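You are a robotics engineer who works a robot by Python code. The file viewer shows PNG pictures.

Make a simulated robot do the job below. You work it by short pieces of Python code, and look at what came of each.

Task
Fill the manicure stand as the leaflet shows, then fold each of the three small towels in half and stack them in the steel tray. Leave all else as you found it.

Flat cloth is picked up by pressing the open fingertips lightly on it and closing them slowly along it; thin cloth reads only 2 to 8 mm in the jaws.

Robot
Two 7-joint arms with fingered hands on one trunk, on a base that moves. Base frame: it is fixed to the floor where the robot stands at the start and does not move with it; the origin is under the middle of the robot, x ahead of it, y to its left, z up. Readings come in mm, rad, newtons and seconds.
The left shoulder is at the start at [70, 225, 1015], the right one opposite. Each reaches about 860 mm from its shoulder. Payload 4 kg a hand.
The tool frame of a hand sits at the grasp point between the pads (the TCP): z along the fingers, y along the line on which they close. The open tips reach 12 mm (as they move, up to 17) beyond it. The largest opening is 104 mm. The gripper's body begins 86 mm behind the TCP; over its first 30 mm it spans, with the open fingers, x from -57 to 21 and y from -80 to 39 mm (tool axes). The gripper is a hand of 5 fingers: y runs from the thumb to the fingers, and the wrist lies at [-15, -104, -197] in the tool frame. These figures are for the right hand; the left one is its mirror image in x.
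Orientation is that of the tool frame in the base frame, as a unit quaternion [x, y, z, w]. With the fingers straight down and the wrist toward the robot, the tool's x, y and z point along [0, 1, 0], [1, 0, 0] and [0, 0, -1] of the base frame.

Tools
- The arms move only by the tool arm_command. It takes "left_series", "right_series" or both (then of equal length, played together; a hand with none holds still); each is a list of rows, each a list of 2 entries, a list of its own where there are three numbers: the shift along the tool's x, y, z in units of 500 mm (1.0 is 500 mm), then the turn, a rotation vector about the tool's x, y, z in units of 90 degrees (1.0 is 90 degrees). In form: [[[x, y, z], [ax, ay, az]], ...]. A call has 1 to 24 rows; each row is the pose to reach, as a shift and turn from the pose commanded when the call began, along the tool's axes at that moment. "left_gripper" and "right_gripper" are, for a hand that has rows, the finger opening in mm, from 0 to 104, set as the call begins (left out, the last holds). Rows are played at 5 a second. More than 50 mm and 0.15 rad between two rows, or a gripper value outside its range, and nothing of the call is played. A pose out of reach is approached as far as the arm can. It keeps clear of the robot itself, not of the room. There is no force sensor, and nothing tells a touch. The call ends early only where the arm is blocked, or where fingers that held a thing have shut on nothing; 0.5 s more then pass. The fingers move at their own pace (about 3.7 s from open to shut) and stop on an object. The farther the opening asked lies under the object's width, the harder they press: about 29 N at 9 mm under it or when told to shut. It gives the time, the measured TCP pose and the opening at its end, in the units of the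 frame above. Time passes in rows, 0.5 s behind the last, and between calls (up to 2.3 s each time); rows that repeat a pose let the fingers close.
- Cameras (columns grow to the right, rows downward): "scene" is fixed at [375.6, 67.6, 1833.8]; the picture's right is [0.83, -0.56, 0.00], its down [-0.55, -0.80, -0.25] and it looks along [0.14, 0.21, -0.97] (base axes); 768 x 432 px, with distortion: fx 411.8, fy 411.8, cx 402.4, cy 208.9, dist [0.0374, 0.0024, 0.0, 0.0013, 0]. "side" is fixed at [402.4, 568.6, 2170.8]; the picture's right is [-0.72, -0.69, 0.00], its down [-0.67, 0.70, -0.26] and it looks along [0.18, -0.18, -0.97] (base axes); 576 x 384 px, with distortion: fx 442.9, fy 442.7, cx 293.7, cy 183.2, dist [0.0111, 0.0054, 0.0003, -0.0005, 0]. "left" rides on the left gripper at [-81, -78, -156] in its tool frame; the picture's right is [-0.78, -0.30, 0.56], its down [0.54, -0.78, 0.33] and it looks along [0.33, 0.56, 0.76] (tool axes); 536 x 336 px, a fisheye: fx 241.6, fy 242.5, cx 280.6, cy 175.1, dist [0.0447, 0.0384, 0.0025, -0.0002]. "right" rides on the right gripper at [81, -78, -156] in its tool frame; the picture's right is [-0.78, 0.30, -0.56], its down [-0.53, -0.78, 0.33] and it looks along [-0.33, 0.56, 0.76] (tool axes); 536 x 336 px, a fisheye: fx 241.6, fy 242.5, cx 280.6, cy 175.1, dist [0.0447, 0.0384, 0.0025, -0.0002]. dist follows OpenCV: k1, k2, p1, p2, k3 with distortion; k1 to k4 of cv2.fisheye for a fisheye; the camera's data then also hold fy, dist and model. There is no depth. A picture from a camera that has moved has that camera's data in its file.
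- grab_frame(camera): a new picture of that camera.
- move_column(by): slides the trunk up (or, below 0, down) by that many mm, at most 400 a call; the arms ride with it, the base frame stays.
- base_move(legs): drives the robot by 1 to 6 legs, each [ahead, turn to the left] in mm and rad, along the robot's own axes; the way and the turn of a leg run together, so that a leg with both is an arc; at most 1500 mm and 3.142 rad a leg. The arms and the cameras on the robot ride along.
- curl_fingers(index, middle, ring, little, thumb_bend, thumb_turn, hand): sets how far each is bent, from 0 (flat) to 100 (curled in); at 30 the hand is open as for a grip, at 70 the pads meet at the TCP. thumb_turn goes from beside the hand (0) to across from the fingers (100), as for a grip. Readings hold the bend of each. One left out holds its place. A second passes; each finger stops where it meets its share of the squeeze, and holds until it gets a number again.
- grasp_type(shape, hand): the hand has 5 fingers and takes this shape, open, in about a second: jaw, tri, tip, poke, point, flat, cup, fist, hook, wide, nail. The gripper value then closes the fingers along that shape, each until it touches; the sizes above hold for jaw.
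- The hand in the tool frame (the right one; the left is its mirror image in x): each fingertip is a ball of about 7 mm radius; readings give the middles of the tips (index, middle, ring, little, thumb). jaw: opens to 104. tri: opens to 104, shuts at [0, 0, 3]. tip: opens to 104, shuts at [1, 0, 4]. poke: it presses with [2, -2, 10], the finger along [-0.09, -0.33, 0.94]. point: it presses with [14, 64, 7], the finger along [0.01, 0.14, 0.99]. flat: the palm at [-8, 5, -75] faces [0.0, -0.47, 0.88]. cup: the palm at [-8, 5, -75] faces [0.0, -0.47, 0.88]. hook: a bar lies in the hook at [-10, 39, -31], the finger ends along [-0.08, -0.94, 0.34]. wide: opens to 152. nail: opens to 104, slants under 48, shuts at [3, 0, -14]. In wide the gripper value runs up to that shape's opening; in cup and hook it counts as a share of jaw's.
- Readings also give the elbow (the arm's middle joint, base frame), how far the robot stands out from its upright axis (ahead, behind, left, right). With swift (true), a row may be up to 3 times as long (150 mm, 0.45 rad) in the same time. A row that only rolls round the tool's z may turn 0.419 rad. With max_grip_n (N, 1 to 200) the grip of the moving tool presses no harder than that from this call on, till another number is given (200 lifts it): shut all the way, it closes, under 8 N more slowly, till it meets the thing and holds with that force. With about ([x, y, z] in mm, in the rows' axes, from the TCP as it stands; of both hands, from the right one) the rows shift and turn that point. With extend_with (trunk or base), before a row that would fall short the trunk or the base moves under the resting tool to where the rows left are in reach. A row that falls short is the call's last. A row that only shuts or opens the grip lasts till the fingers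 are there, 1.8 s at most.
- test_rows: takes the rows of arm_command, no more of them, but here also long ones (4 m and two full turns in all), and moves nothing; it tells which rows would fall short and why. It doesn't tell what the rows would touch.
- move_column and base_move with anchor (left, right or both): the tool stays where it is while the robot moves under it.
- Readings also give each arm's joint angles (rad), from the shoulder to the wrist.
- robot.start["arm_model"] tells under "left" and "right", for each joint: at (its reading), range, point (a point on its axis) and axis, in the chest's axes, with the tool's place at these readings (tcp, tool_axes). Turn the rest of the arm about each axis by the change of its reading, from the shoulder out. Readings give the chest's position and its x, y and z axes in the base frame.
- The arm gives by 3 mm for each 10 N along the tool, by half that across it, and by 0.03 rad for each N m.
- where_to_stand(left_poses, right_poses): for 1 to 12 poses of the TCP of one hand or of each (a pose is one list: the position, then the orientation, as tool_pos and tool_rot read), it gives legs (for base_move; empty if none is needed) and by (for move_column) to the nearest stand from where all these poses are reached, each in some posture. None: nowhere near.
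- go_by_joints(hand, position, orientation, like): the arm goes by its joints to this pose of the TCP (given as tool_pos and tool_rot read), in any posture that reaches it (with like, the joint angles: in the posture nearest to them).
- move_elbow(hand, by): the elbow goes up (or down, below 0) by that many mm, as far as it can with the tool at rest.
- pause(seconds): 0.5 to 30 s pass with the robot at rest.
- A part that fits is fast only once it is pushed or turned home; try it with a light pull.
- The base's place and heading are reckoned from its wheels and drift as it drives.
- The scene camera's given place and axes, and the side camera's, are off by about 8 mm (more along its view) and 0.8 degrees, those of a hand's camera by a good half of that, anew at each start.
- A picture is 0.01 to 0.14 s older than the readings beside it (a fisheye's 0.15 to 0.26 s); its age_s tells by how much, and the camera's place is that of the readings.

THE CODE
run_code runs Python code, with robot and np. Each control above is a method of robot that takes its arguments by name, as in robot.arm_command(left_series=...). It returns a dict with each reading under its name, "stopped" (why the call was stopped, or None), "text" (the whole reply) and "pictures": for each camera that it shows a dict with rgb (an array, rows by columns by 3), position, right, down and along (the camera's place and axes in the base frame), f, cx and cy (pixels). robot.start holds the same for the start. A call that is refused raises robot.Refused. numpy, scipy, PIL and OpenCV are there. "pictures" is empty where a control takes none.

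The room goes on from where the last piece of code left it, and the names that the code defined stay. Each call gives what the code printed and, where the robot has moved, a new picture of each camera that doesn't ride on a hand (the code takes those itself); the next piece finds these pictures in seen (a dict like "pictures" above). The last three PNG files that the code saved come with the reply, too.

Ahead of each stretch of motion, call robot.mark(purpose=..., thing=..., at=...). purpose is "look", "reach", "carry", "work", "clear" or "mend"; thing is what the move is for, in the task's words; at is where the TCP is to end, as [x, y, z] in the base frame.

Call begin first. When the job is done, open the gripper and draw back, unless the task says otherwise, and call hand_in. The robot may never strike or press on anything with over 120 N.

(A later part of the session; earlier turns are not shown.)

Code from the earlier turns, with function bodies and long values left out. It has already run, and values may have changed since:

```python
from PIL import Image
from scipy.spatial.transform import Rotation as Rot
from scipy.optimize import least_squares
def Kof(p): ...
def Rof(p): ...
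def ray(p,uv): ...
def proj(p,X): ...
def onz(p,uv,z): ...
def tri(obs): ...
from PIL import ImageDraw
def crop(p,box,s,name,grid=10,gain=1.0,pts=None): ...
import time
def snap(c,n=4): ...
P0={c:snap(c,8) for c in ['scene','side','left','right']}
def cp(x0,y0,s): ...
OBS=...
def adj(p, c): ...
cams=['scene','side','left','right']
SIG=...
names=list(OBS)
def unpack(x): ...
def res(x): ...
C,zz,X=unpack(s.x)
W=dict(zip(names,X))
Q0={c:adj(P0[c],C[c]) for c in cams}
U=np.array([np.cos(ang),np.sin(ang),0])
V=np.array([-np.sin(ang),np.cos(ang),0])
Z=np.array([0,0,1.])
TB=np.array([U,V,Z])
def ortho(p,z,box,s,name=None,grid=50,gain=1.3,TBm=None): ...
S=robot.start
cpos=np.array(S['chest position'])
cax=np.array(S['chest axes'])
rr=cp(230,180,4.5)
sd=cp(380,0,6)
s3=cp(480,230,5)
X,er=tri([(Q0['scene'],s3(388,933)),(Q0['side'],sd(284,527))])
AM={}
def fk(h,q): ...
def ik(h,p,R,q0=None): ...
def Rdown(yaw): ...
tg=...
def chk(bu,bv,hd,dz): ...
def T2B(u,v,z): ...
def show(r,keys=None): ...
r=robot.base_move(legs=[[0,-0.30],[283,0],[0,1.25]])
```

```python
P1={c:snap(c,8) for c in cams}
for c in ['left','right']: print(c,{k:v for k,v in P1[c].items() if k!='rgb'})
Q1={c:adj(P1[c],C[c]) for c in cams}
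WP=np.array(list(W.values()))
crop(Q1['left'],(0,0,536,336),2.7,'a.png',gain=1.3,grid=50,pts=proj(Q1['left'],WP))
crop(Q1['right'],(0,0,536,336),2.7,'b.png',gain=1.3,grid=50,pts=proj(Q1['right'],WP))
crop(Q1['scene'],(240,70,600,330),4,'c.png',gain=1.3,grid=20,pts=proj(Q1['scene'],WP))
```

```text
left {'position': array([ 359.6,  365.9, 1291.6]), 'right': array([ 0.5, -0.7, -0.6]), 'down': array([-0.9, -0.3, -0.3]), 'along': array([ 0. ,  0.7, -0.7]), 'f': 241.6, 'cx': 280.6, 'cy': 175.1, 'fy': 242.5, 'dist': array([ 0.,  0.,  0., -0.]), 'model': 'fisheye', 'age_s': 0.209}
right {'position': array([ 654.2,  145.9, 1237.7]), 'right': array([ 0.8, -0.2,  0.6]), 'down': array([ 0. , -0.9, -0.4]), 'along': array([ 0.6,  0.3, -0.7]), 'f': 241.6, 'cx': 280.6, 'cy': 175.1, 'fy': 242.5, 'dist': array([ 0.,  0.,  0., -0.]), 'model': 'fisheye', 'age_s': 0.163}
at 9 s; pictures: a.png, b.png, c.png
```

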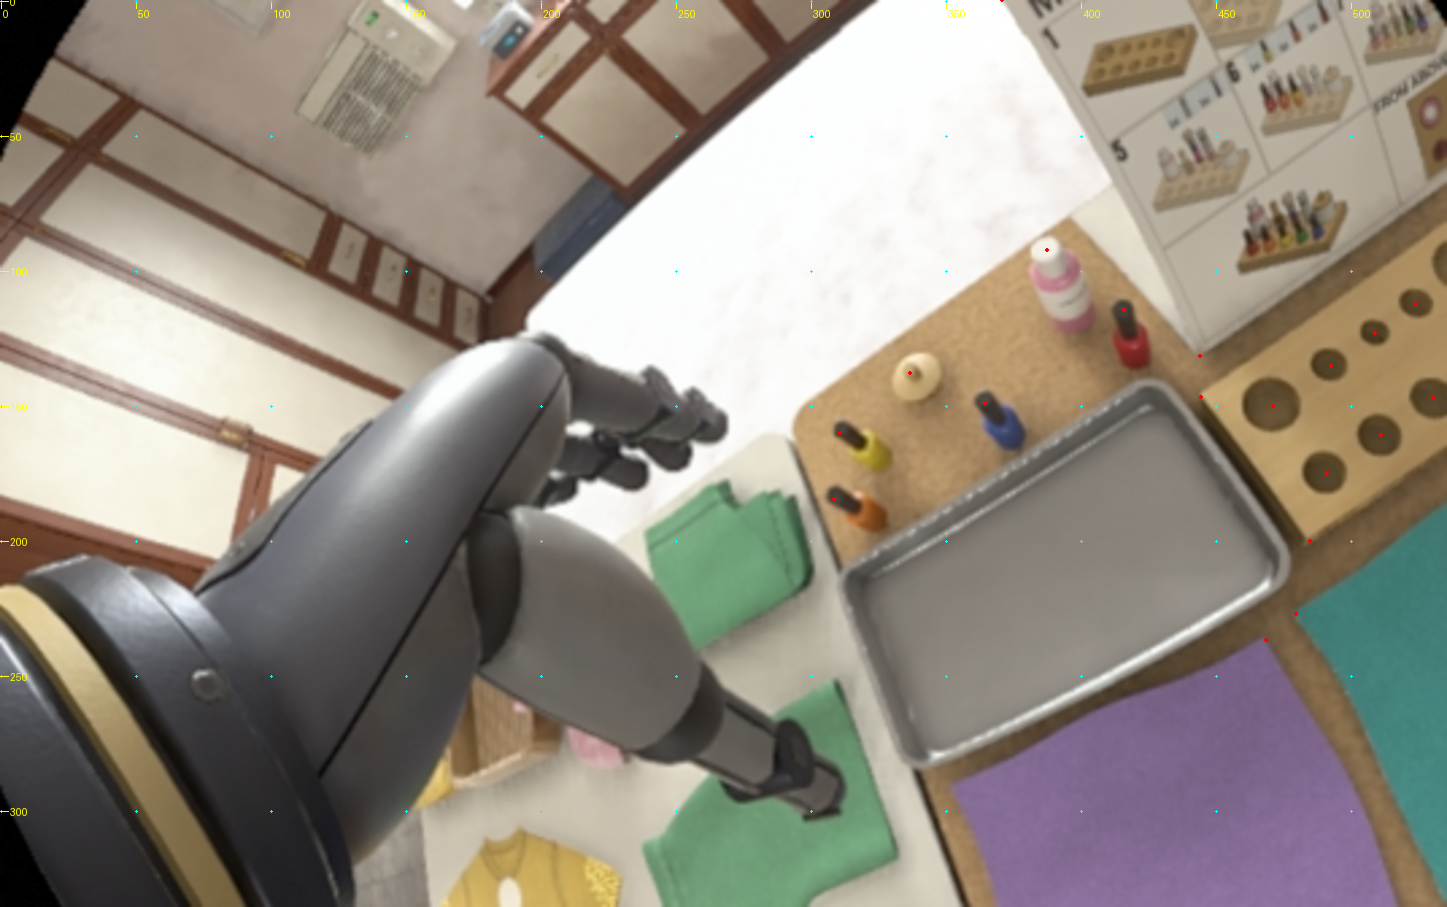

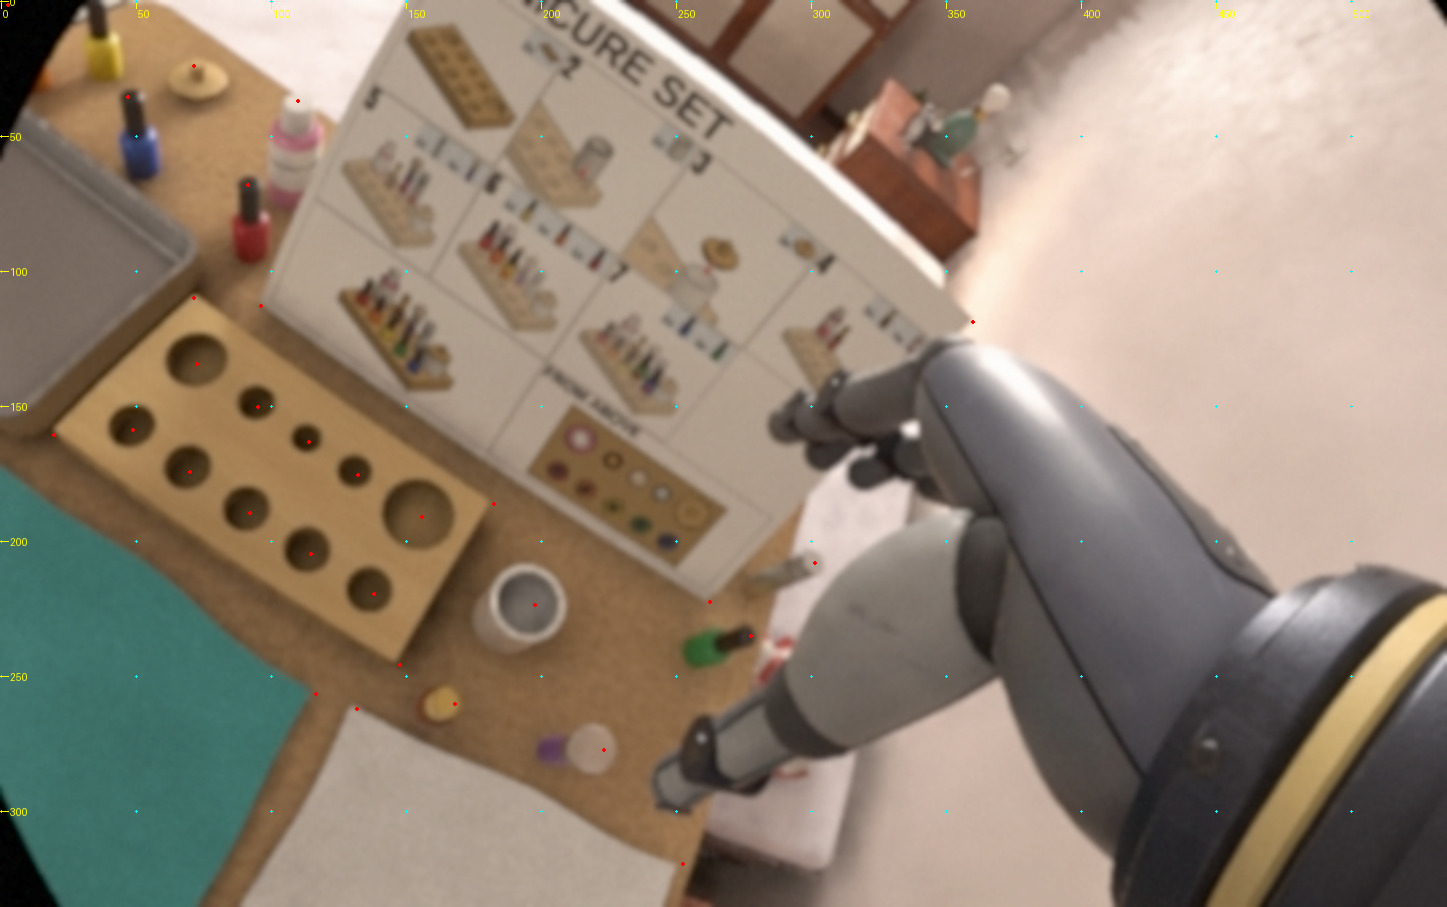

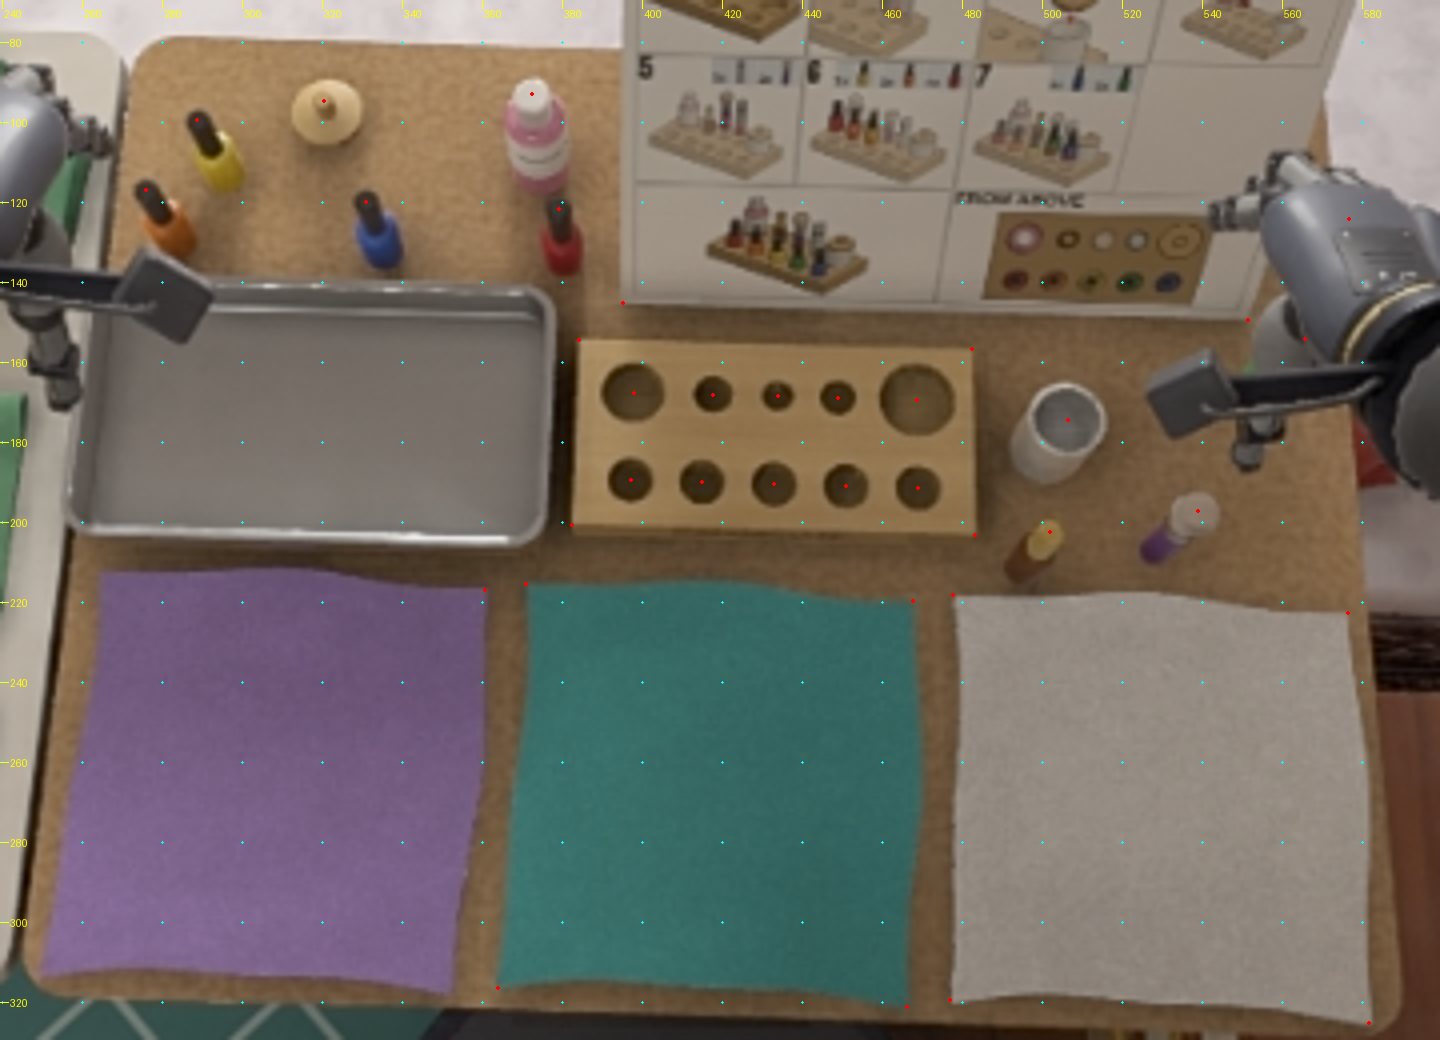

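```python
from scipy.ndimage import map_coordinates, gaussian_filter1d
def toT(p):
    q=dict(p)
    for k in ('position','right','down','along'): q[k]=TB@np.array(p[k],float)
    R=Rot.from_matrix(Rof(q)).as_matrix(); q['right'],q['down'],q['along']=R
    return q
def se2(p,d):
    q=dict(p); R=Rot.from_rotvec([0,0,d[2]]).as_matrix(); c=np.array([270,90,0.])
    q['position']=R@(p['position']-c)+c+np.array([d[0],d[1],0])
    for k in ('right','down','along'): q[k]=R@p[k]
    return q
def lin(rgb): return (rgb/255.)**2.2
def samp(img,uv):
    return np.stack([map_coordinates(img[...,i],[uv[...,1],uv[...,0]],order=3,mode='nearest',prefilter=False) for i in range(img.shape[2])],-1)
from scipy.ndimage import spline_filter
def prep(p):
    if 'sp' not in p:
        im=p['rgb'].astype(float)
        p['sp']=np.stack([spline_filter(im[...,i]) for i in range(3)],-1)
    return p['sp']
def hole_edges(p,c,r,z,rng=2.5,n=32):
    a=np.arange(n)*2*np.pi/n; e=np.c_[np.cos(a),np.sin(a),0*a]
    X=np.array([c[0],c[1],z])+r*e
    uv=proj(p,X); t=proj(p,X+np.c_[-e[:,1],e[:,0],0*a]*.1)-uv
    nr=np.c_[t[:,1],-t[:,0]]; nr/=np.linalg.norm(nr,axis=1)[:,None]
    nr*=np.sign(np.sum(nr*(proj(p,X+e)-uv),1))[:,None]
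    s=np.arange(-rng-1,rng+1.01,.1)
    pts=uv[:,None]+nr[:,None]*s[None,:,None]
    H,Wd=p['rgb'].shape[:2]
    v=samp(prep(p),pts); g=v[...,0]*.5+v[...,1]*.5
    d=gaussian_filter1d(g,4,axis=1,order=1)*10
    out=[]
    for i in range(n):
        j=np.argmax(d[i,10:-10])+10
        if not(3<uv[i,0]<Wd-4 and 3<uv[i,1]<H-4): continue
        if j<=10 or j>=len(s)-11 or d[i,j]<6: continue
        o=v[i,min(j+18,len(s)-1)]
        if not(o[0]>1.35*o[2] and o[0]>o[1]*1.08 and o[0]<o[1]*1.55 and o[0]>60): continue
        ii=v[i,max(j-18,0)]
        if not(ii[0]>1.2*ii[2] and ii[0]<ii[1]*1.6): continue
        out.append(np.r_[pts[i,j],nr[i]])
    return np.array(out).reshape(-1,4)
HN=['B1','B2','B3','B4','B5','F1','F2','F3','F4','F5']
HOLE={k:np.r_[(TB@W[k])[:2],r] for k,r in zip(HN,[20.5,12.5,10,11.5,24.5,14.3,14.3,14.3,14.3,14.3])}
ZS=815.9; ZT=790.
VIEWS=[]
def addview(p,cam,era,pts=None,skip=(),name=''):
    v=dict(raw=toT(p),cam=cam,era=era,pts=pts or {},skip=skip,name=name,edges={},own=np.zeros(6)); prep(v['raw']); VIEWS.append(v); return v
DR={0:np.zeros(3),1:np.zeros(3)}
def vcam(v,Cc=None,D=None,own=None):
    Cc=C if Cc is None else Cc; D=DR if D is None else D
    p=adj(v['raw'],Cc[v['cam']]+(v['own'] if own is None else own))
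    return se2(p,D[v['era']]) if v['era']!=1 else p
def getedges(v,rng=2.5):
    p=vcam(v); v['edges']={}
    for k in HN:
        if k in v['skip']: continue
        e=hole_edges(p,HOLE[k],HOLE[k][2],ZS,rng)
        if len(e)>=12: v['edges'][k]=e
man=[k for k in names if k[:2] in('sB','sF','lf') or (k[0] in 'wtp' and k[1] in 'BF')]
PT={k:TB@W[k] for k in man}
def mp(c): return {k:np.array(OBS[k][c]) for k in man if c in OBS[k]}
v=addview(P1['scene'],'scene',0,mp('scene'),name='scene1')
v=addview(P1['side'],'side',0,mp('side'),name='side1')
v=addview(P0['left'],'left',0,mp('left'),name='left0')
v=addview(P0['right'],'right',0,mp('right'),skip=HN,name='right0')
g=cp(0,0,2.7)
v=addview(P1['left'],'left',1,{'pBR':g(1265,637),'tBL':g(1297,610),'lfBL':g(1201,353),'sBL':g(1200,394),'sFL':g(1307,540)},name='left1')
v=addview(P1['right'],'right',1,{'wBL':g(350,704),'tBR':g(310,690),'wBR':g(678,863),'lfBR':g(706,600),'lfTR':g(971,321),'sBR':g(490,501),'sFR':g(395,661),'sFL':g(53,430),'sBL':g(195,293),'lfBL':g(263,302)},name='right1')
for v in VIEWS: getedges(v,3.0); print(v['name'],{k:len(e) for k,e in v['edges'].items()})
def edge_res(p,e,h,z):
    X=onz(p,e[:,:2],z); d=X[:,:2]-h[:2]; n=np.linalg.norm(d,axis=1)
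    Y=np.c_[h[:2]+d/n[:,None]*h[2],np.full(len(d),z)]
    return np.sum((e[:,:2]-proj(p,Y))*e[:,2:],1)
OWN=np.array([.4,.4,.4,.0012,.0012,.0012])
def BA(verbose=True):
    global C,DR,HOLE,ZS,ZT,PT
    hv=[v for v in VIEWS if v['cam'] in('left','right')]
    pk=list(PT); eras=[e for e in DR if e!=1]
    SD=np.array([6,6,.012])
    x0=np.r_[np.concatenate([C[c]/SIG[c] for c in cams]),np.concatenate([DR[e]/SD for e in eras]),np.concatenate([v['own']/OWN for v in hv]),ZS,ZT,np.concatenate([HOLE[k] for k in HN]),np.concatenate([PT[k] for k in pk]),np.zeros(4)]
    n0=24+3*len(eras); n1=n0+6*len(hv)
    def un(x):
        Cc={c:x[6*i:6*i+6]*SIG[c] for i,c in enumerate(cams)}
        D={e:x[24+3*i:27+3*i]*SD for i,e in enumerate(eras)}; D[1]=np.zeros(3)
        ow={id(v):x[n0+6*i:n0+6*i+6]*OWN for i,v in enumerate(hv)}
        return Cc,D,ow,x[n1],x[n1+1],dict(zip(HN,x[n1+2:n1+32].reshape(-1,3))),dict(zip(pk,x[n1+32:-4].reshape(-1,3))),dict(zip(cams,x[-4:]))
    def f(x,det=False):
        Cc,D,ow,zs,zt,H,Pt,bias=un(x); r=[x[:n1],x[-4:]/.2]
        for v in VIEWS:
            p=vcam(v,Cc,D,ow.get(id(v),np.zeros(6))); a=[];b=[]
            for k,e in v['edges'].items(): a.append(edge_res(p,e,H[k],zs)-bias[v['cam']])
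            if v['pts']:
                b=(proj(p,np.array([Pt[k] for k in v['pts']]))-np.array(list(v['pts'].values()))).ravel()
            a=np.concatenate(a) if a else np.zeros(0)
            r.append(np.sign(a)*np.sqrt(np.log1p((a/.3)**2))*.3/.45); r.append(np.array(b)/.6)
            if det: print(v['name'],'edge rms',round(float(np.sqrt(np.mean(a**2))),2) if len(a) else None,'pts',np.round(np.abs(b).max(),1) if len(b) else None,np.round(ow.get(id(v),np.zeros(6))/OWN,1))
        for k in pk:
            if k[0]=='s': r.append([(Pt[k][2]-zs)/.3])
            if k[0] in 'wtp': r.append([(Pt[k][2]-zt-1.5)/.7])
        return np.concatenate(r)
    s=least_squares(f,x0,x_scale=1.0,max_nfev=12)
    C,DR,ow,ZS,ZT,HOLE,PT,bias=un(s.x)
    for v in hv: v['own']=ow[id(v)]
    if verbose:
        f(s.x,True); sd=np.sqrt(np.diag(np.linalg.inv(s.jac.T@s.jac)))
        print('cost',s.cost,'ZS,ZT',ZS,ZT,'sd',sd[n1:n1+5],'drift',{e:(d[:2],round(np.degrees(d[2]),2)) for e,d in DR.items()},bias)
        for c in cams: print(c,C[c][:3],np.degrees(C[c][3:]).round(2).tolist())
        for k in HN: print(k,HOLE[k].round(2).tolist())
t=time.time(); BA(False)
for v in VIEWS: getedges(v,2.0)
BA(); print(time.time()-t)
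```

```text
scene1 {'B1': 27, 'B2': 21, 'B3': 16, 'B4': 29, 'B5': 32, 'F1': 21, 'F2': 29, 'F3': 30, 'F4': 26, 'F5': 32}
side1 {'B1': 32, 'B2': 32, 'B4': 32, 'B5': 32, 'F1': 32, 'F2': 32, 'F3': 32, 'F4': 32, 'F5': 32}
left0 {'B1': 28, 'B2': 28, 'B3': 21, 'B4': 28, 'B5': 30, 'F1': 25, 'F2': 28, 'F3': 26, 'F4': 29, 'F5': 31}
right0 {}
left1 {'B1': 32, 'B2': 32, 'B3': 32, 'B4': 32, 'F1': 32, 'F2': 32, 'F3': 18}
right1 {'B1': 19, 'B4': 12, 'B5': 25, 'F1': 14, 'F2': 14, 'F3': 17, 'F4': 19, 'F5': 23}
scene1 edge rms 0.11 pts 0.4 [0. 0. 0. 0. 0. 0.]
side1 edge rms 0.14 pts 0.5 [0. 0. 0. 0. 0. 0.]
left0 edge rms 0.12 pts 0.8 [ 0.3 -0.1 -0.1  0.5  0.7 -0.1]
right0 edge rms None pts 0.5 [-0.3 -0.2 -0.1  0.  -0.4 -0. ]
left1 edge rms 0.1 pts 0.8 [-0.2  0.2  0.1 -0.4 -0.4  0.2]
right1 edge rms 0.11 pts 0.5 [ 0.4  0.1  0.1 -0.2  0.3  0. ]
cost 52.67027838583099 ZS,ZT 815.8769455800507 790.0445290184007 sd [3.8 3.7 2.2 2.6 0.3] drift {0: (array([-5.4,  0.4]), np.float64(-0.37)), 1: (array([0., 0.]), np.float64(0.0))} {'scene': np.float64(0.07053115975876649), 'side': np.float64(0.04916138303635108), 'left': np.float64(0.04426258111376232), 'right': np.float64(-0.13062667652097176)}
scene [-3.6  1.3 13. ] [0.41, -0.37, -0.55]
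side [ 1.  -0.2 -5.7] [-0.41, 0.04, 0.03]
left [1.5 1.9 1.1] [0.04, 0.49, 0.18]
right [ 2.6 -1.6 -1.3] [-0.24, -0.16, -0.08]
B1 [233.78, 655.76, 20.41]
B2 [285.51, 655.57, 12.37]
B3 [327.4, 655.27, 9.9]
B4 [366.34, 654.91, 11.4]
B5 [417.21, 654.67, 24.48]
F1 [233.37, 595.85, 14.49]
F2 [279.38, 595.58, 14.45]
F3 [325.14, 595.35, 14.46]
F4 [371.14, 594.98, 14.46]
F5 [416.97, 594.85, 14.37]
34.61679530143738
at 9 s; pictures: none, as the robot has not moved
```

```python
OB0={k:TB@W[k] for k in ['jar','oil','brush','silver','green','red','pink','blue','lid','yellow','orange']}
def sheet(items,name,s=6,gain=1.4,cols=5,lines=None):
    # items: (cam, centre3d, half px, overlay points)
    tiles=[]
    for it in items:
        p,c,hw=it[:3]; uv=proj(p,c); x0,y0=int(round(uv[0]-hw)),int(round(uv[1]-hw))
        rgb=np.clip(255*(p['rgb']/255.)**(1/gain),0,255).astype(np.uint8)
        T=s; im=Image.fromarray(rgb).crop((x0,y0,x0+2*hw,y0+2*hw)).resize((T,T),Image.BICUBIC); k=T/(2*hw)
        d=ImageDraw.Draw(im)
        if len(it)>3:
            for col,pts in it[3]:
                for q in pts:
                    X=(q[0]-x0+.5)*k;Y=(q[1]-y0+.5)*k; d.ellipse([X-1,Y-1,X+1,Y+1],fill=col)
        tiles.append(im)
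    rows=-(-len(tiles)//cols); out=Image.new('RGB',(min(cols,len(tiles))*s,rows*s))
    for i,tl in enumerate(tiles): out.paste(tl,((i%cols)*s,(i//cols)*s))
    out.save(name)
VN={v['name']:v for v in VIEWS}
def mid(k): c=OB0[k].copy(); c[2]=(c[2]+790)/2; return c
sheet([(vcam(VN[n]),mid(k),26) for n in ['left1','right1','scene1'] for k in ['lid','pink','red','blue']],'a.png',s=370,cols=4)
```

```text
at 9 s; pictures: a.png
```

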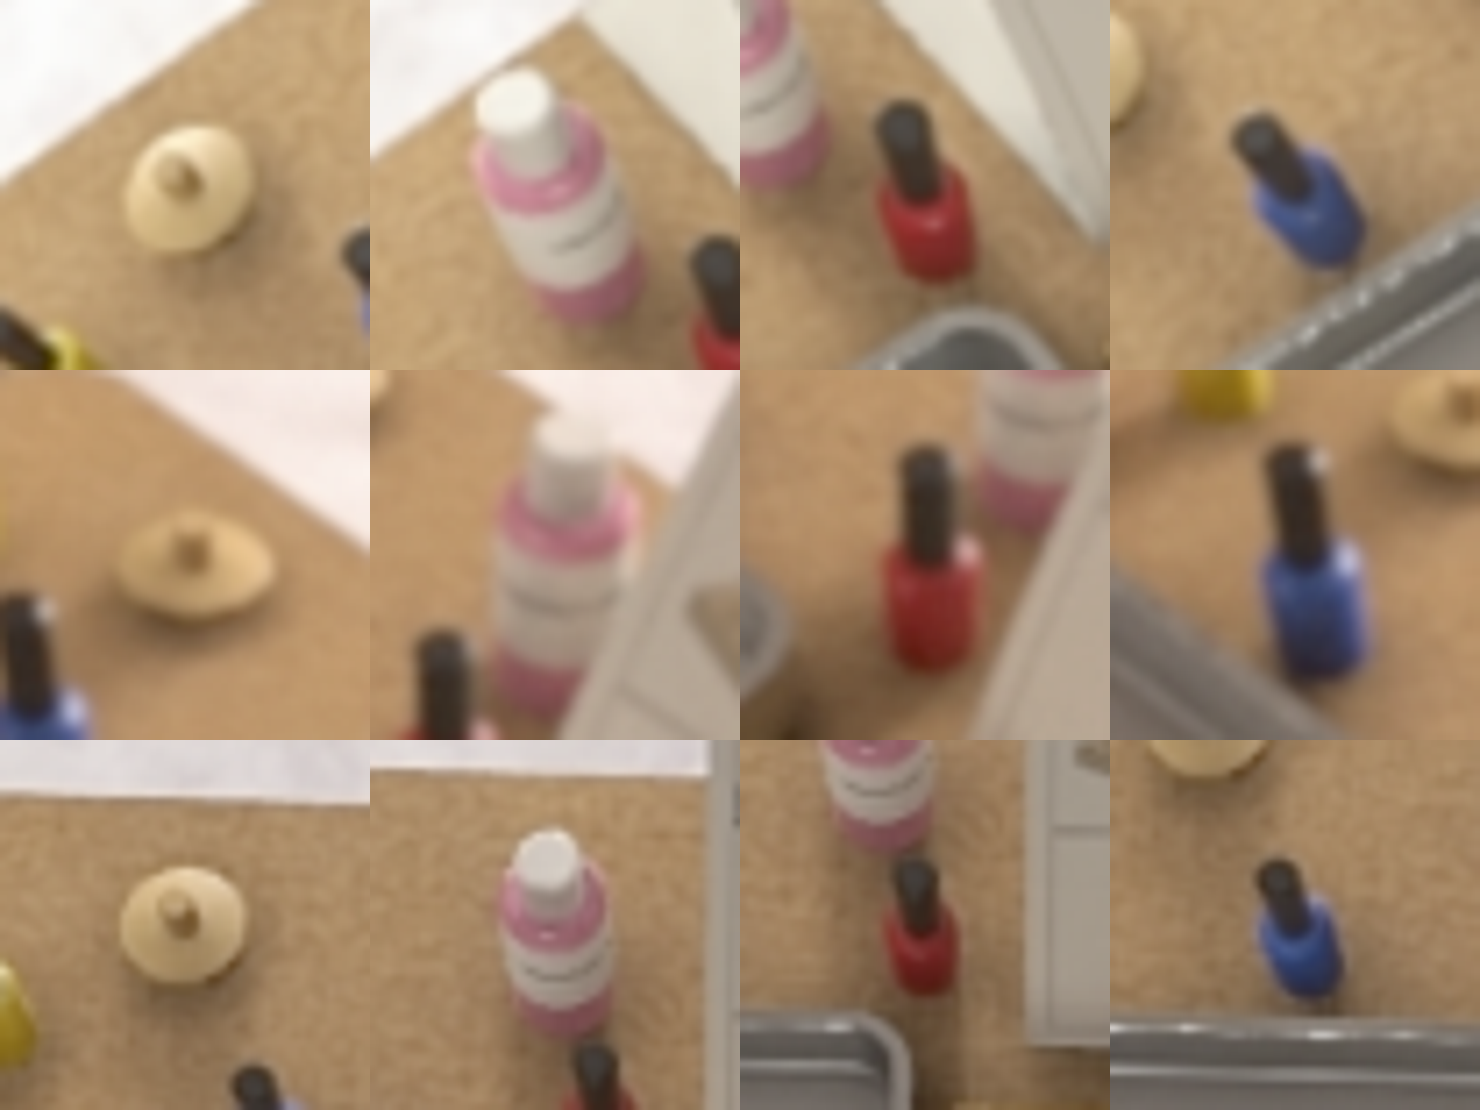

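```python
def frame_of(ax):
    ax=ax/np.linalg.norm(ax); e1=np.cross([0,1.,0],ax); e1/=np.linalg.norm(e1); return e1,np.cross(ax,e1),ax
def contour(p,b,ax,parts):
    # parts: ('side',h0,r0,h1,r1,n) | ('near',h,r,n) | ('far',h,r,n) | ('all',h,r,n)
    e1,e2,e3=frame_of(np.array(ax,float)); d=p['position']-b; a0=np.arctan2(d@e2,d@e1); D=np.hypot(d@e1,d@e2); Hc=d@e3
    X=[];T=[];O=[]
    for pt in parts:
        if pt[0]=='side':
            _,h0,r0,h1,r1,n=pt; sl=(r1-r0)/(h1-h0)
            cs=np.clip((r0+sl*(Hc-h0))/D,-.999,.999); da=np.arccos(cs)
            for sg in (-1,1):
                e=np.cos(a0+sg*da)*e1+np.sin(a0+sg*da)*e2
                for t in (np.arange(n)+.5)/n:
                    X.append(b+e3*(h0+t*(h1-h0))+e*(r0+t*(r1-r0))); T.append(e3+sl*e); O.append(e)
        else:
            k,h,r,n=pt[:4]; span=pt[4] if len(pt)>4 else 1.25
            an={'near':np.linspace(-span,span,n),'far':np.pi+np.linspace(-span,span,n),'all':np.arange(n)*2*np.pi/n}[k]+a0
            for a in an:
                e=np.cos(a)*e1+np.sin(a)*e2; X.append(b+e3*h+e*r); T.append(np.cross(e3,e)); O.append(e)
    X=np.array(X); uv=proj(p,X); t=proj(p,X+.05*np.array(T))-uv
    nr=np.c_[t[:,1],-t[:,0]]; nr/=np.linalg.norm(nr,axis=1)[:,None]+1e-12
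    return uv,nr
def find_edges(p,uv,nr,rng,thr=4):
    s=np.arange(-rng-1,rng+1.01,.1); pts=uv[:,None]+nr[:,None]*s[None,:,None]
    v=samp(prep(p),pts); d=np.linalg.norm(gaussian_filter1d(v,4,axis=1,order=1)*10,axis=2)
    w=np.exp(-.5*(s/(rng*1.2))**2)
    j=np.argmax((d*w)[:,10:-10],1)+10
    for it in range(8):
        i=np.arange(len(j)); j=np.clip(j+np.where(d[i,j+1]>d[i,j],1,np.where(d[i,j-1]>d[i,j],-1,0)),2,len(s)-3)
    H,Wd=p['rgb'].shape[:2]
    ok=(j>10)&(j<len(s)-11)&(d[i,j]>thr)&(uv[:,0]>3)&(uv[:,0]<Wd-4)&(uv[:,1]>3)&(uv[:,1]<H-4)
    return pts[i,j],ok,d[i,j]
MOD={
'polish':(lambda q:[('near',1.,q[0]-.3,9),('side',3,q[0],33,q[0],7),('side',47,q[1],q[3]-4,q[2],5),('far',q[3]-.8,q[2]-.3,5)],[13.1,7,6.3,73]),
'pink':(lambda q:[('near',1.,q[0]-.3,11),('side',3,q[0],68,q[0],12),('side',84,q[1],q[2]-2,q[1],3),('far',q[2]-.5,q[1],7)],[19,11,97]),
'jar':(lambda q:[('near',1.,q[0]-.3,11),('side',3,q[0],q[1]-3,q[0],8),('far',q[1]-.3,q[0],13,1.5)],[23,54]),
'oil':(lambda q:[('near',1.,q[0]-.3,7),('side',3,q[0],40,q[0],8),('side',54,q[1],q[2]-4,q[1],5),('far',q[2]-.8,q[1]-.3,5)],[11,8.7,78]),
'brush':(lambda q:[('near',1.,q[0]-.3,7),('side',3,q[0],45,q[0],9),('side',66,q[1],q[3]-4,q[2],5),('far',q[3]-2,q[2],7)],[8.5,9.5,13,89]),
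'silver':(lambda q:[('near',1.,q[0]-.3,5),('side',3,q[0],q[1]-3,q[0],14),('far',q[1]-.5,q[0],7)],[10,83]),
'lid':(lambda q:[('all',q[1],q[0],24),('side',16,q[2],q[3]-2,q[2],2),('far',q[3]-1,q[2],4)],[24,9,5.5,24]),
}
KIND={k:('polish' if k in('red','green','blue','yellow','orange') else k) for k in OB0}
SH={k:np.array(MOD[KIND[k]][1],float) for k in OB0}
POS={k:OB0[k][:2]+np.array([-2.5,1.]) for k in OB0}
def fitobj(k,ps,shape=True,rngs=(3,2,1.5),z=None):
    x=np.r_[POS[k],SH[k]]; fn=MOD[KIND[k]][0]; z=ZT if z is None else z; x00=x.copy()
    for rng in rngs:
        E=[]
        for p in ps:
            uv,nr=contour(p,np.r_[x[:2],z],Z,fn(x[2:])); e,ok,st=find_edges(p,uv,nr,rng); E.append((e,ok,st))
        def f(y):
            r=[(y[2:]-x00[2:])*(.15 if shape else 30)]
            for p,(e,ok,st) in zip(ps,E):
                uv,nr=contour(p,np.r_[y[:2],z],Z,fn(y[2:])); r.append((np.sum((e-uv)*nr,1)*np.minimum(st/15,1)**.5)[ok])
            return np.concatenate(r)
        s=least_squares(f,x,loss='cauchy',f_scale=.35); x=s.x
    POS[k]=x[:2]; SH[k]=x[2:]
    print(k,x.round(2).tolist(),'med res',np.median(np.abs(s.fun)).round(2))
    return [(p,np.r_[x[:2],z+(x[-1])/2],hwof(p,np.r_[x[:2],z+x[-1]/2],max(x[-1],50)*.6),[('red',contour(p,np.r_[x[:2],z],Z,fn(x[2:]))[0]),('cyan',e[ok])]) for p,(e,ok,st) in zip(ps,E)]
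def hwof(p,c,mm): return int(max(10,mm*p['f']/np.linalg.norm(c-p['position'])))
sc0=addview(P0['scene'],'scene',0,{},skip=HN,name='scene0'); VN['scene0']=sc0
VS={'jar':['left0','right1','scene1','side1'],'oil':['left0','scene1','side1'],'brush':['left0','scene1','side1'],'silver':['left0','right1','scene0'],'green':['left0','right1','scene0','side1'],
'red':['left1','right1','scene1'],'blue':['left1','right1','scene1'],'yellow':['left1','scene1'],'orange':['left1','scene1'],'pink':['left1','right1','scene1'],'lid':['left1','right1','scene1','side1']}
tl=[]
for k in VS: tl+=fitobj(k,[vcam(VN[n]) for n in VS[k]])
sheet(tl[:17],'a.png',s=290,cols=5); sheet(tl[17:],'b.png',s=290,cols=5)
```

```text
jar [505.56, 632.72, 24.3, 55.62] med res 0.19
oil [486.53, 551.18, 11.27, 8.53, 79.65] med res 0.21
brush [571.82, 564.79, 8.62, 11.75, 11.22, 92.59] med res 0.25
silver [676.53, 756.4, 9.98, 87.48] med res 0.25
green [650.09, 683.3, 13.39, 7.37, 7.7, 71.58] med res 0.2
red [183.59, 761.45, 13.26, 7.21, 7.72, 71.14] med res 0.21
blue [60.76, 763.82, 13.35, 7.51, 7.59, 71.64] med res 0.2
yellow [-50.18, 815.0, 12.59, 7.01, 7.77, 76.41] med res 0.2
orange [-78.93, 766.27, 12.73, 7.28, 7.84, 74.92] med res 0.2
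pink [164.05, 827.87, 19.05, 11.14, 95.97] med res 0.39
lid [16.4, 863.45, 24.43, 8.03, 6.84, 24.32] med res 0.25
at 9 s; pictures: a.png, b.png
```

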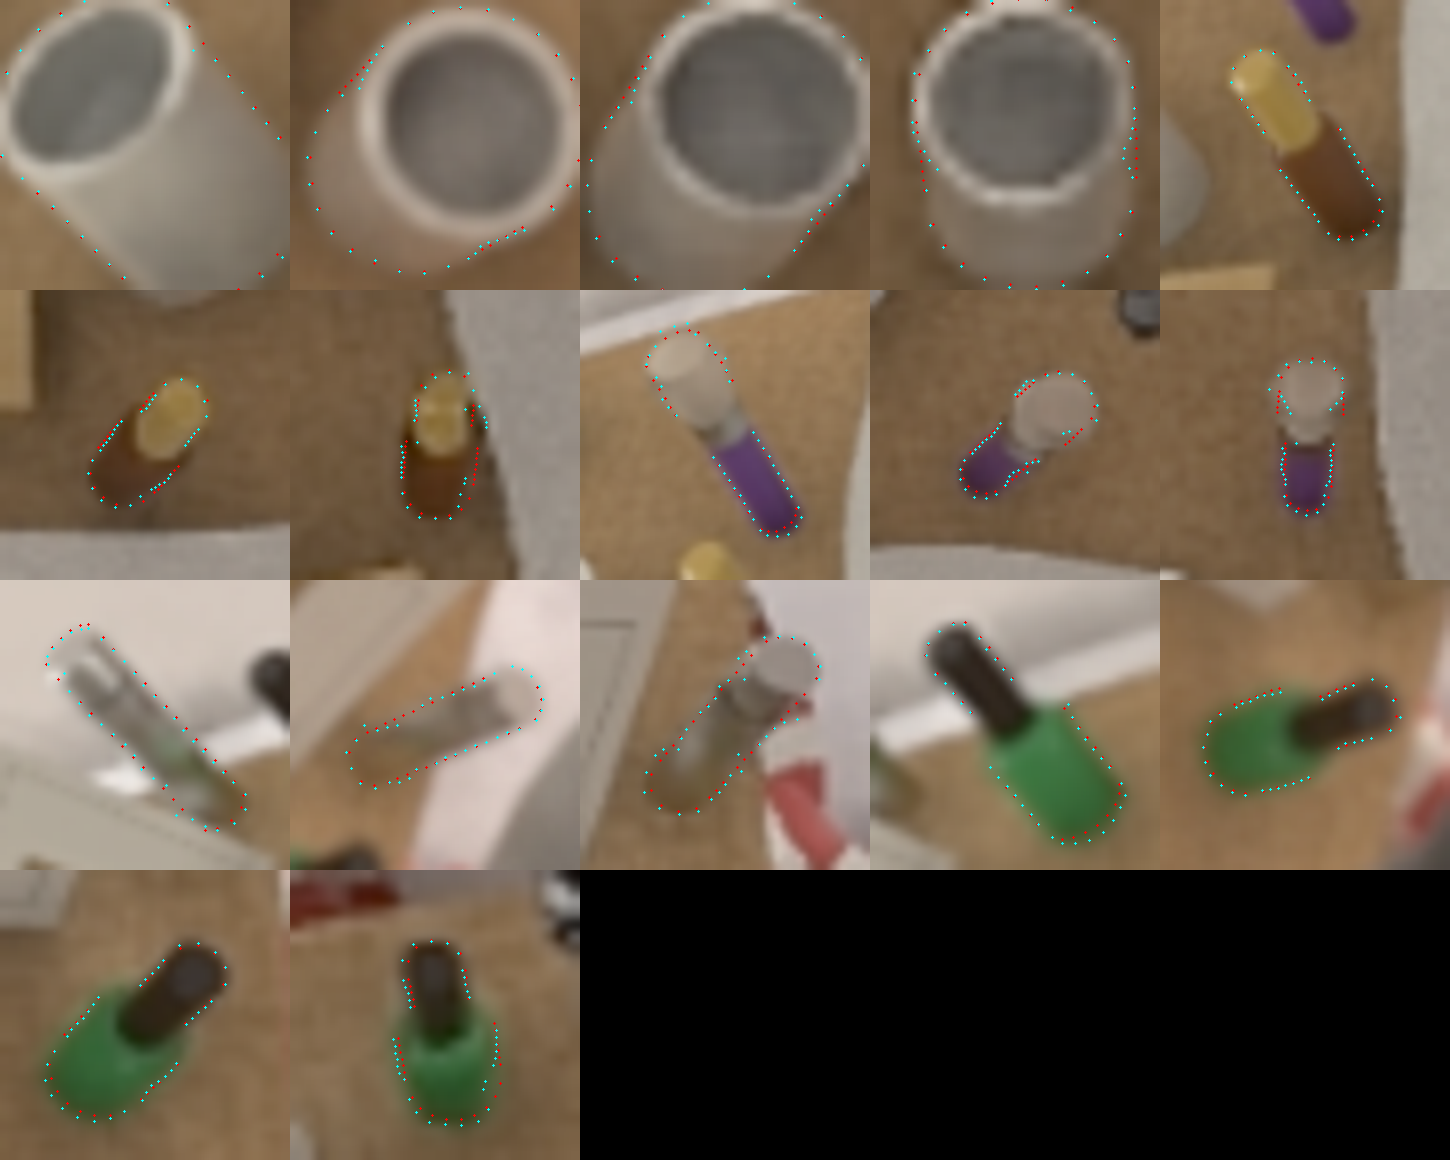

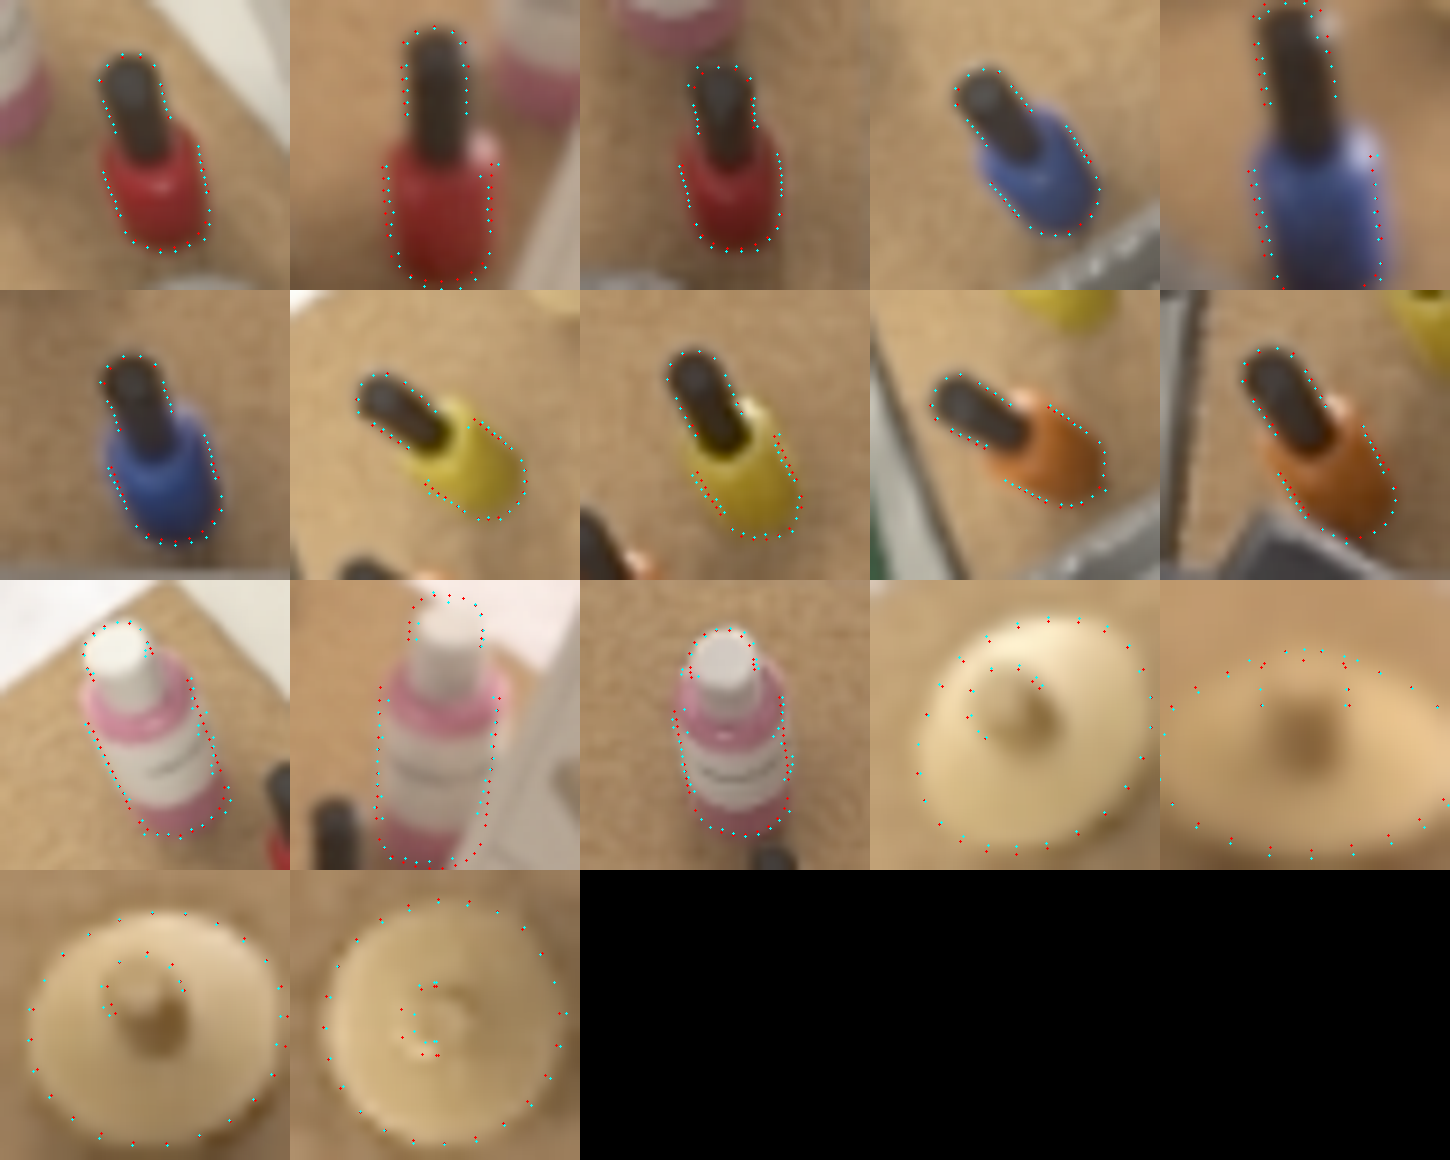

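```python
robot.mark(purpose='reach',thing='jar',at=T2B(505,633,832).tolist())
r=robot.grasp_type(shape='tri',hand='right'); LAST=r; show(r)
print(r['right_fingertips'],r['right_bend'])
p=snap('right',4); q=adj(p,C['right'])
R=Rot.from_quat(r['right_tool_rot']).as_matrix(); tips=np.array(r['right_tool_pos'])+np.array(r['right_fingertips'])@R.T
crop(q,(200,100,420,330),5,'a.png',gain=1.5,pts=proj(q,tips))
```

```text
t 9.8 stopped None
left [ -10.1  584.3 1141.3] yaw 1.3 z-axis [-0.046, 0.018, -0.999] w 103.8 jaw q [1.637, 1.061, -1.002, 2.009, 1.306, -1.742, 0.834]
right [ 527.   584.9 1086.1] yaw 0.7 z-axis [-0.006, 0.057, -0.998] w 102.0 tri q [1.335, 1.037, -0.799, 2.15, 1.162, -1.726, 0.897]
chest [ 275.3   87.6 1145.8] [0.0106, 0.0002, 0.9999] [266.2, -81.6, 0.963] [-640.0, 300.0]
[[8.5, 58.1, 3.1], [-8.0, 58.6, 4.5], [-24.9, -7.0, -53.1], [-35.7, -8.9, -55.3], [0.2, -58.9, 2.0]] [31.0, 30.0, 93.0, 92.0, 30.0, 97.0]
at 10 s; pictures: scene, side, a.png
```

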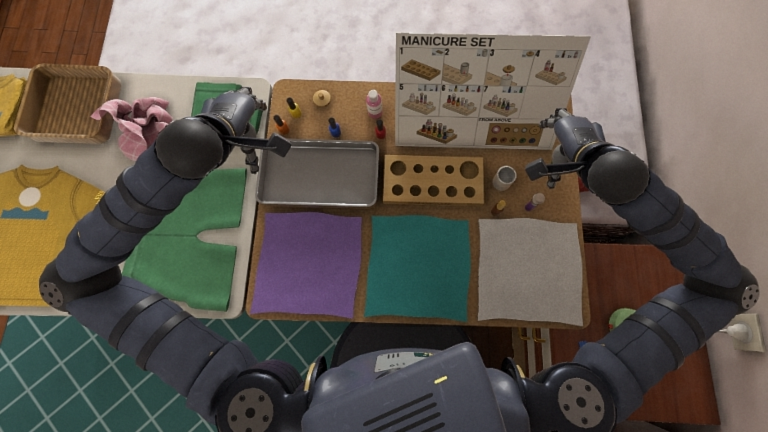

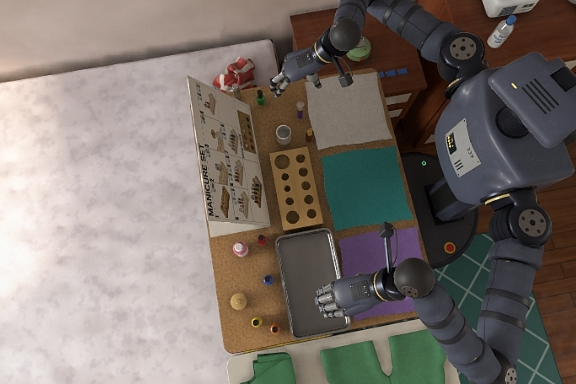

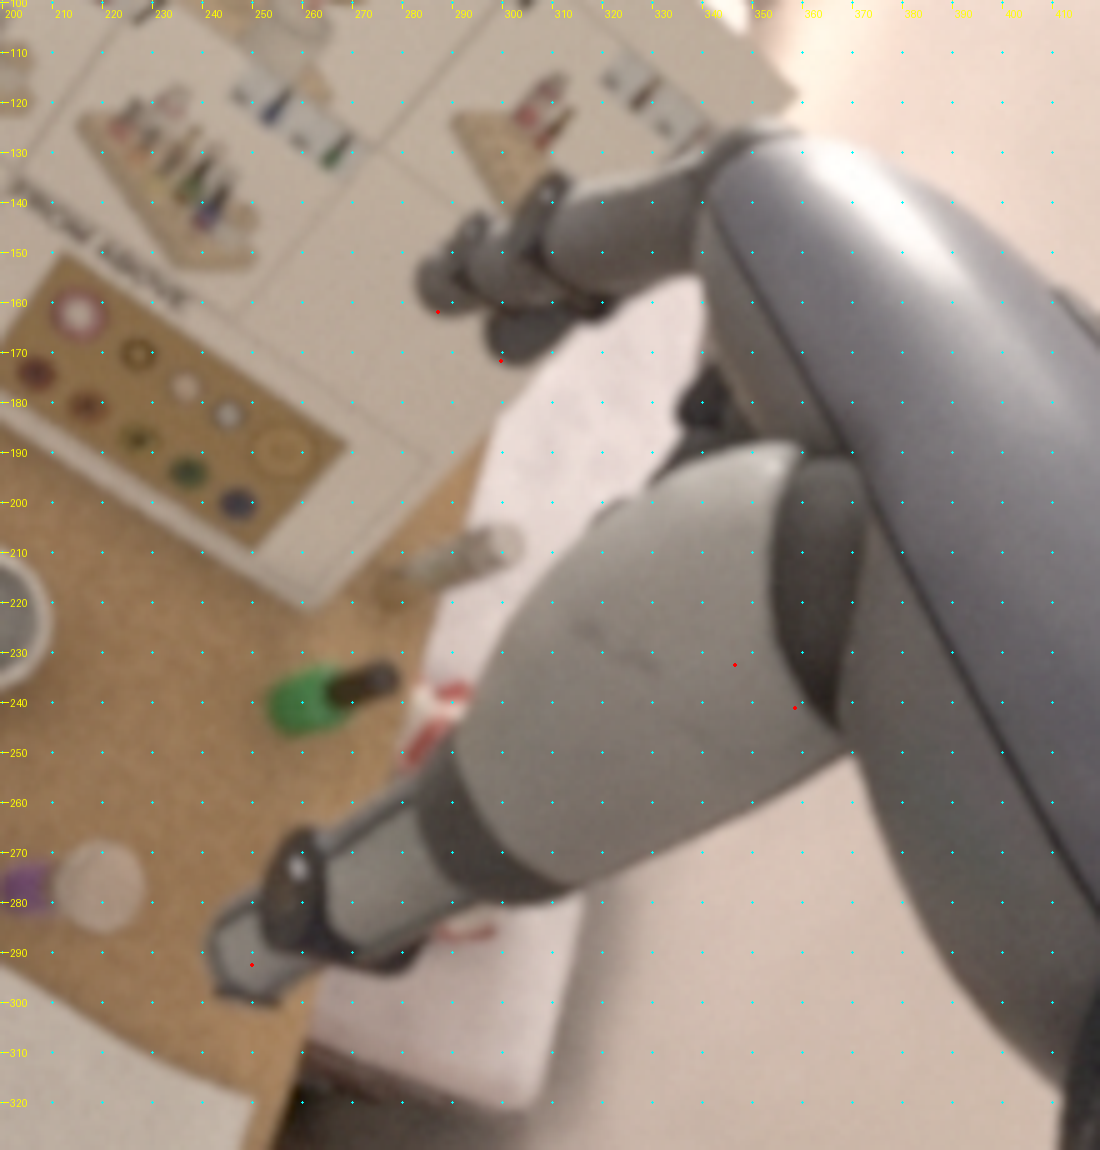

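```python
def pose(h,r=None):
    r=LAST if r is None else r
    return TB@np.array(r[h+'_tool_pos'],float),TB@Rot.from_quat(r[h+'_tool_rot']).as_matrix()
def Ry(yaw,pitch=0):  # tool down, y along +v turned by yaw (deg); pitch>0 leans the fingers forward
    R=Rdown(np.radians(90+yaw))
    return Rot.from_rotvec(-R[:,0]*np.radians(pitch)).as_matrix()@R
def path(p0,R0,vias,vmax=220,acc=500,rad=25,vend=None,dend=25):
    # vias: list of (p,R or None); corners rounded; returns poses at 5 Hz
    Ps=[np.array(p0,float)]+[np.array(v[0],float) for v in vias]; Rs=[R0]
    for v in vias: Rs.append(Rs[-1] if v[1] is None else v[1])
    Wr=330.
    Y=np.array([np.r_[p,Wr*Rot.from_matrix(R@R0.T).as_rotvec()] for p,R in zip(Ps,Rs)])
    pts=[Y[0]]
    for i in range(1,len(Y)-1):
        a,b=Y[i]-Y[i-1],Y[i+1]-Y[i]; la,lb=np.linalg.norm(a),np.linalg.norm(b)
        if la<1e-6 or lb<1e-6: continue
        rr_=vias[i-1][2] if len(vias[i-1])>2 else rad
        A=Y[i]-a/la*min(rr_,la*(.95 if i==1 else .5)); B=Y[i]+b/lb*min(rr_,lb*(.95 if i==len(Y)-2 else .5))
        for t in np.linspace(0,1,12): pts.append((1-t)**2*A+2*t*(1-t)*Y[i]+t*t*B)
    pts.append(Y[-1]); pts=np.array(pts)
    s=np.r_[0,np.cumsum(np.linalg.norm(np.diff(pts,axis=0),axis=1))]; L=s[-1]
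    if L<1e-6: return [(Ps[-1],Rs[-1])]
    ss=np.linspace(0,L,400); D=np.stack([np.interp(ss,s,pts[:,i]) for i in range(6)],1); ds=L/399
    tg_=np.gradient(D,ds,axis=0); kap=gaussian_filter1d(np.linalg.norm(np.gradient(tg_,ds,axis=0),axis=1),max(1,3/ds),mode='nearest')
    v=np.minimum(vmax,np.maximum(60,np.sqrt(acc/np.maximum(kap,1e-6))))
    if vend: v[ss>L-dend]=np.minimum(v[ss>L-dend],vend)
    v[0]=v[-1]=10
    for i in range(1,400): v[i]=min(v[i],np.sqrt(v[i-1]**2+2*acc*ds))
    for i in range(398,-1,-1): v[i]=min(v[i],np.sqrt(v[i+1]**2+2*acc*ds))
    t=np.r_[0,np.cumsum(2*ds/(v[1:]+v[:-1]))]; n=max(1,int(np.ceil(t[-1]/.2)))
    sn=np.interp(np.arange(1,n+1)/n*t[-1],t,ss)
    out=[]
    for x in sn:
        y=np.array([np.interp(x,s,pts[:,i]) for i in range(6)]); out.append((y[:3],Rot.from_rotvec(y[3:]/Wr).as_matrix()@R0))
    return out
def rows_of(p0,R0,poses):
    return [[(R0.T@(p-p0)/500).round(6).tolist(),(Rot.from_matrix(R0.T@R).as_rotvec()/(np.pi/2)).round(6).tolist()] for p,R in poses]
def test(h,vias):
    p0,R0=pose(h); r=robot.test_rows(**{h+'_series':rows_of(p0,R0,[(np.array(v[0],float),v[1]) for v in vias])}); return r['text']
LOG=[]
def play(ps,grip={},hold=0,quiet=False,**kw):
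    global LAST
    n=max(len(x) for x in ps.values())+hold; args={}
    for h,x in ps.items():
        x=list(x)+[x[-1]]*(n-len(x)); args[h+'_series']=rows_of(*pose(h),x)
        if grip.get(h) is not None: args[h+'_gripper']=grip[h]
    r=robot.arm_command(**args,**kw); LAST=r; LOG.append((ps,r))
    if not quiet:
        print('rows',n,'t',r['time'],'stopped',r['stopped'],'chest',TB@np.array(r['chest position']))
        for h,x in ps.items():
            p,R=pose(h); print(h,p,'err',p-x[-1][0],'rot err deg',np.degrees(Rot.from_matrix(R@x[-1][1].T).as_rotvec()).round(2).tolist(),'w',r[h+'_width'],'tips',[r[h+'_fingertips'][i] for i in (0,1,4)],'q',np.round(r[h+'_joint angles'],2).tolist())
        extra=[l for l in r['text'].split('\n') if not any(l.startswith(k) for k in ('time','left_','right_','trunk','robot x','stands','chest'))]
        if extra: print(extra)
    return r
def go(left=None,right=None,lg=None,rg=None,hold=0,opt={},**kw):
    ps={}
    for h,v in (('left',left),('right',right)):
        if v is not None: ps[h]=path(*pose(h),v,**opt)
    return play(ps,{'left':lg,'right':rg},hold,**kw)
print(test('left',[((16,863,860),Ry(0)),((16,863,813),Ry(0)),((16,863,900),Ry(0)),((417,655,900),Ry(-25)),((417,655,868),Ry(-25)),((164,828,880),Ry(0)),((-50,815,855),Ry(0)),((417,595,860),Ry(0))]))
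print(test('right',[((505,633,835),Ry(15)),((417,655,840),Ry(15)),((486,551,860),Ry(15)),((285,655,866),Ry(15)),((676,756,868),Ry(0)),((650,683,855),Ry(0)),((371,595,860),Ry(0))]))
```

```text
every row is in reach
left fingertips at the last pose, as now bent (base frame): [[723.0, 287.0, 856.0], [709.0, 297.0, 855.0], [696.0, 308.0, 859.0], [682.0, 314.0, 878.0], [649.0, 195.0, 857.0]]
every row is in reach
right fingertips at the last pose, as now bent (base frame): [[673.0, 322.0, 856.0], [688.0, 313.0, 855.0], [663.0, 250.0, 912.0], [671.0, 242.0, 914.0], [612.0, 222.0, 857.0]]
at 10 s; pictures: scene, side
```

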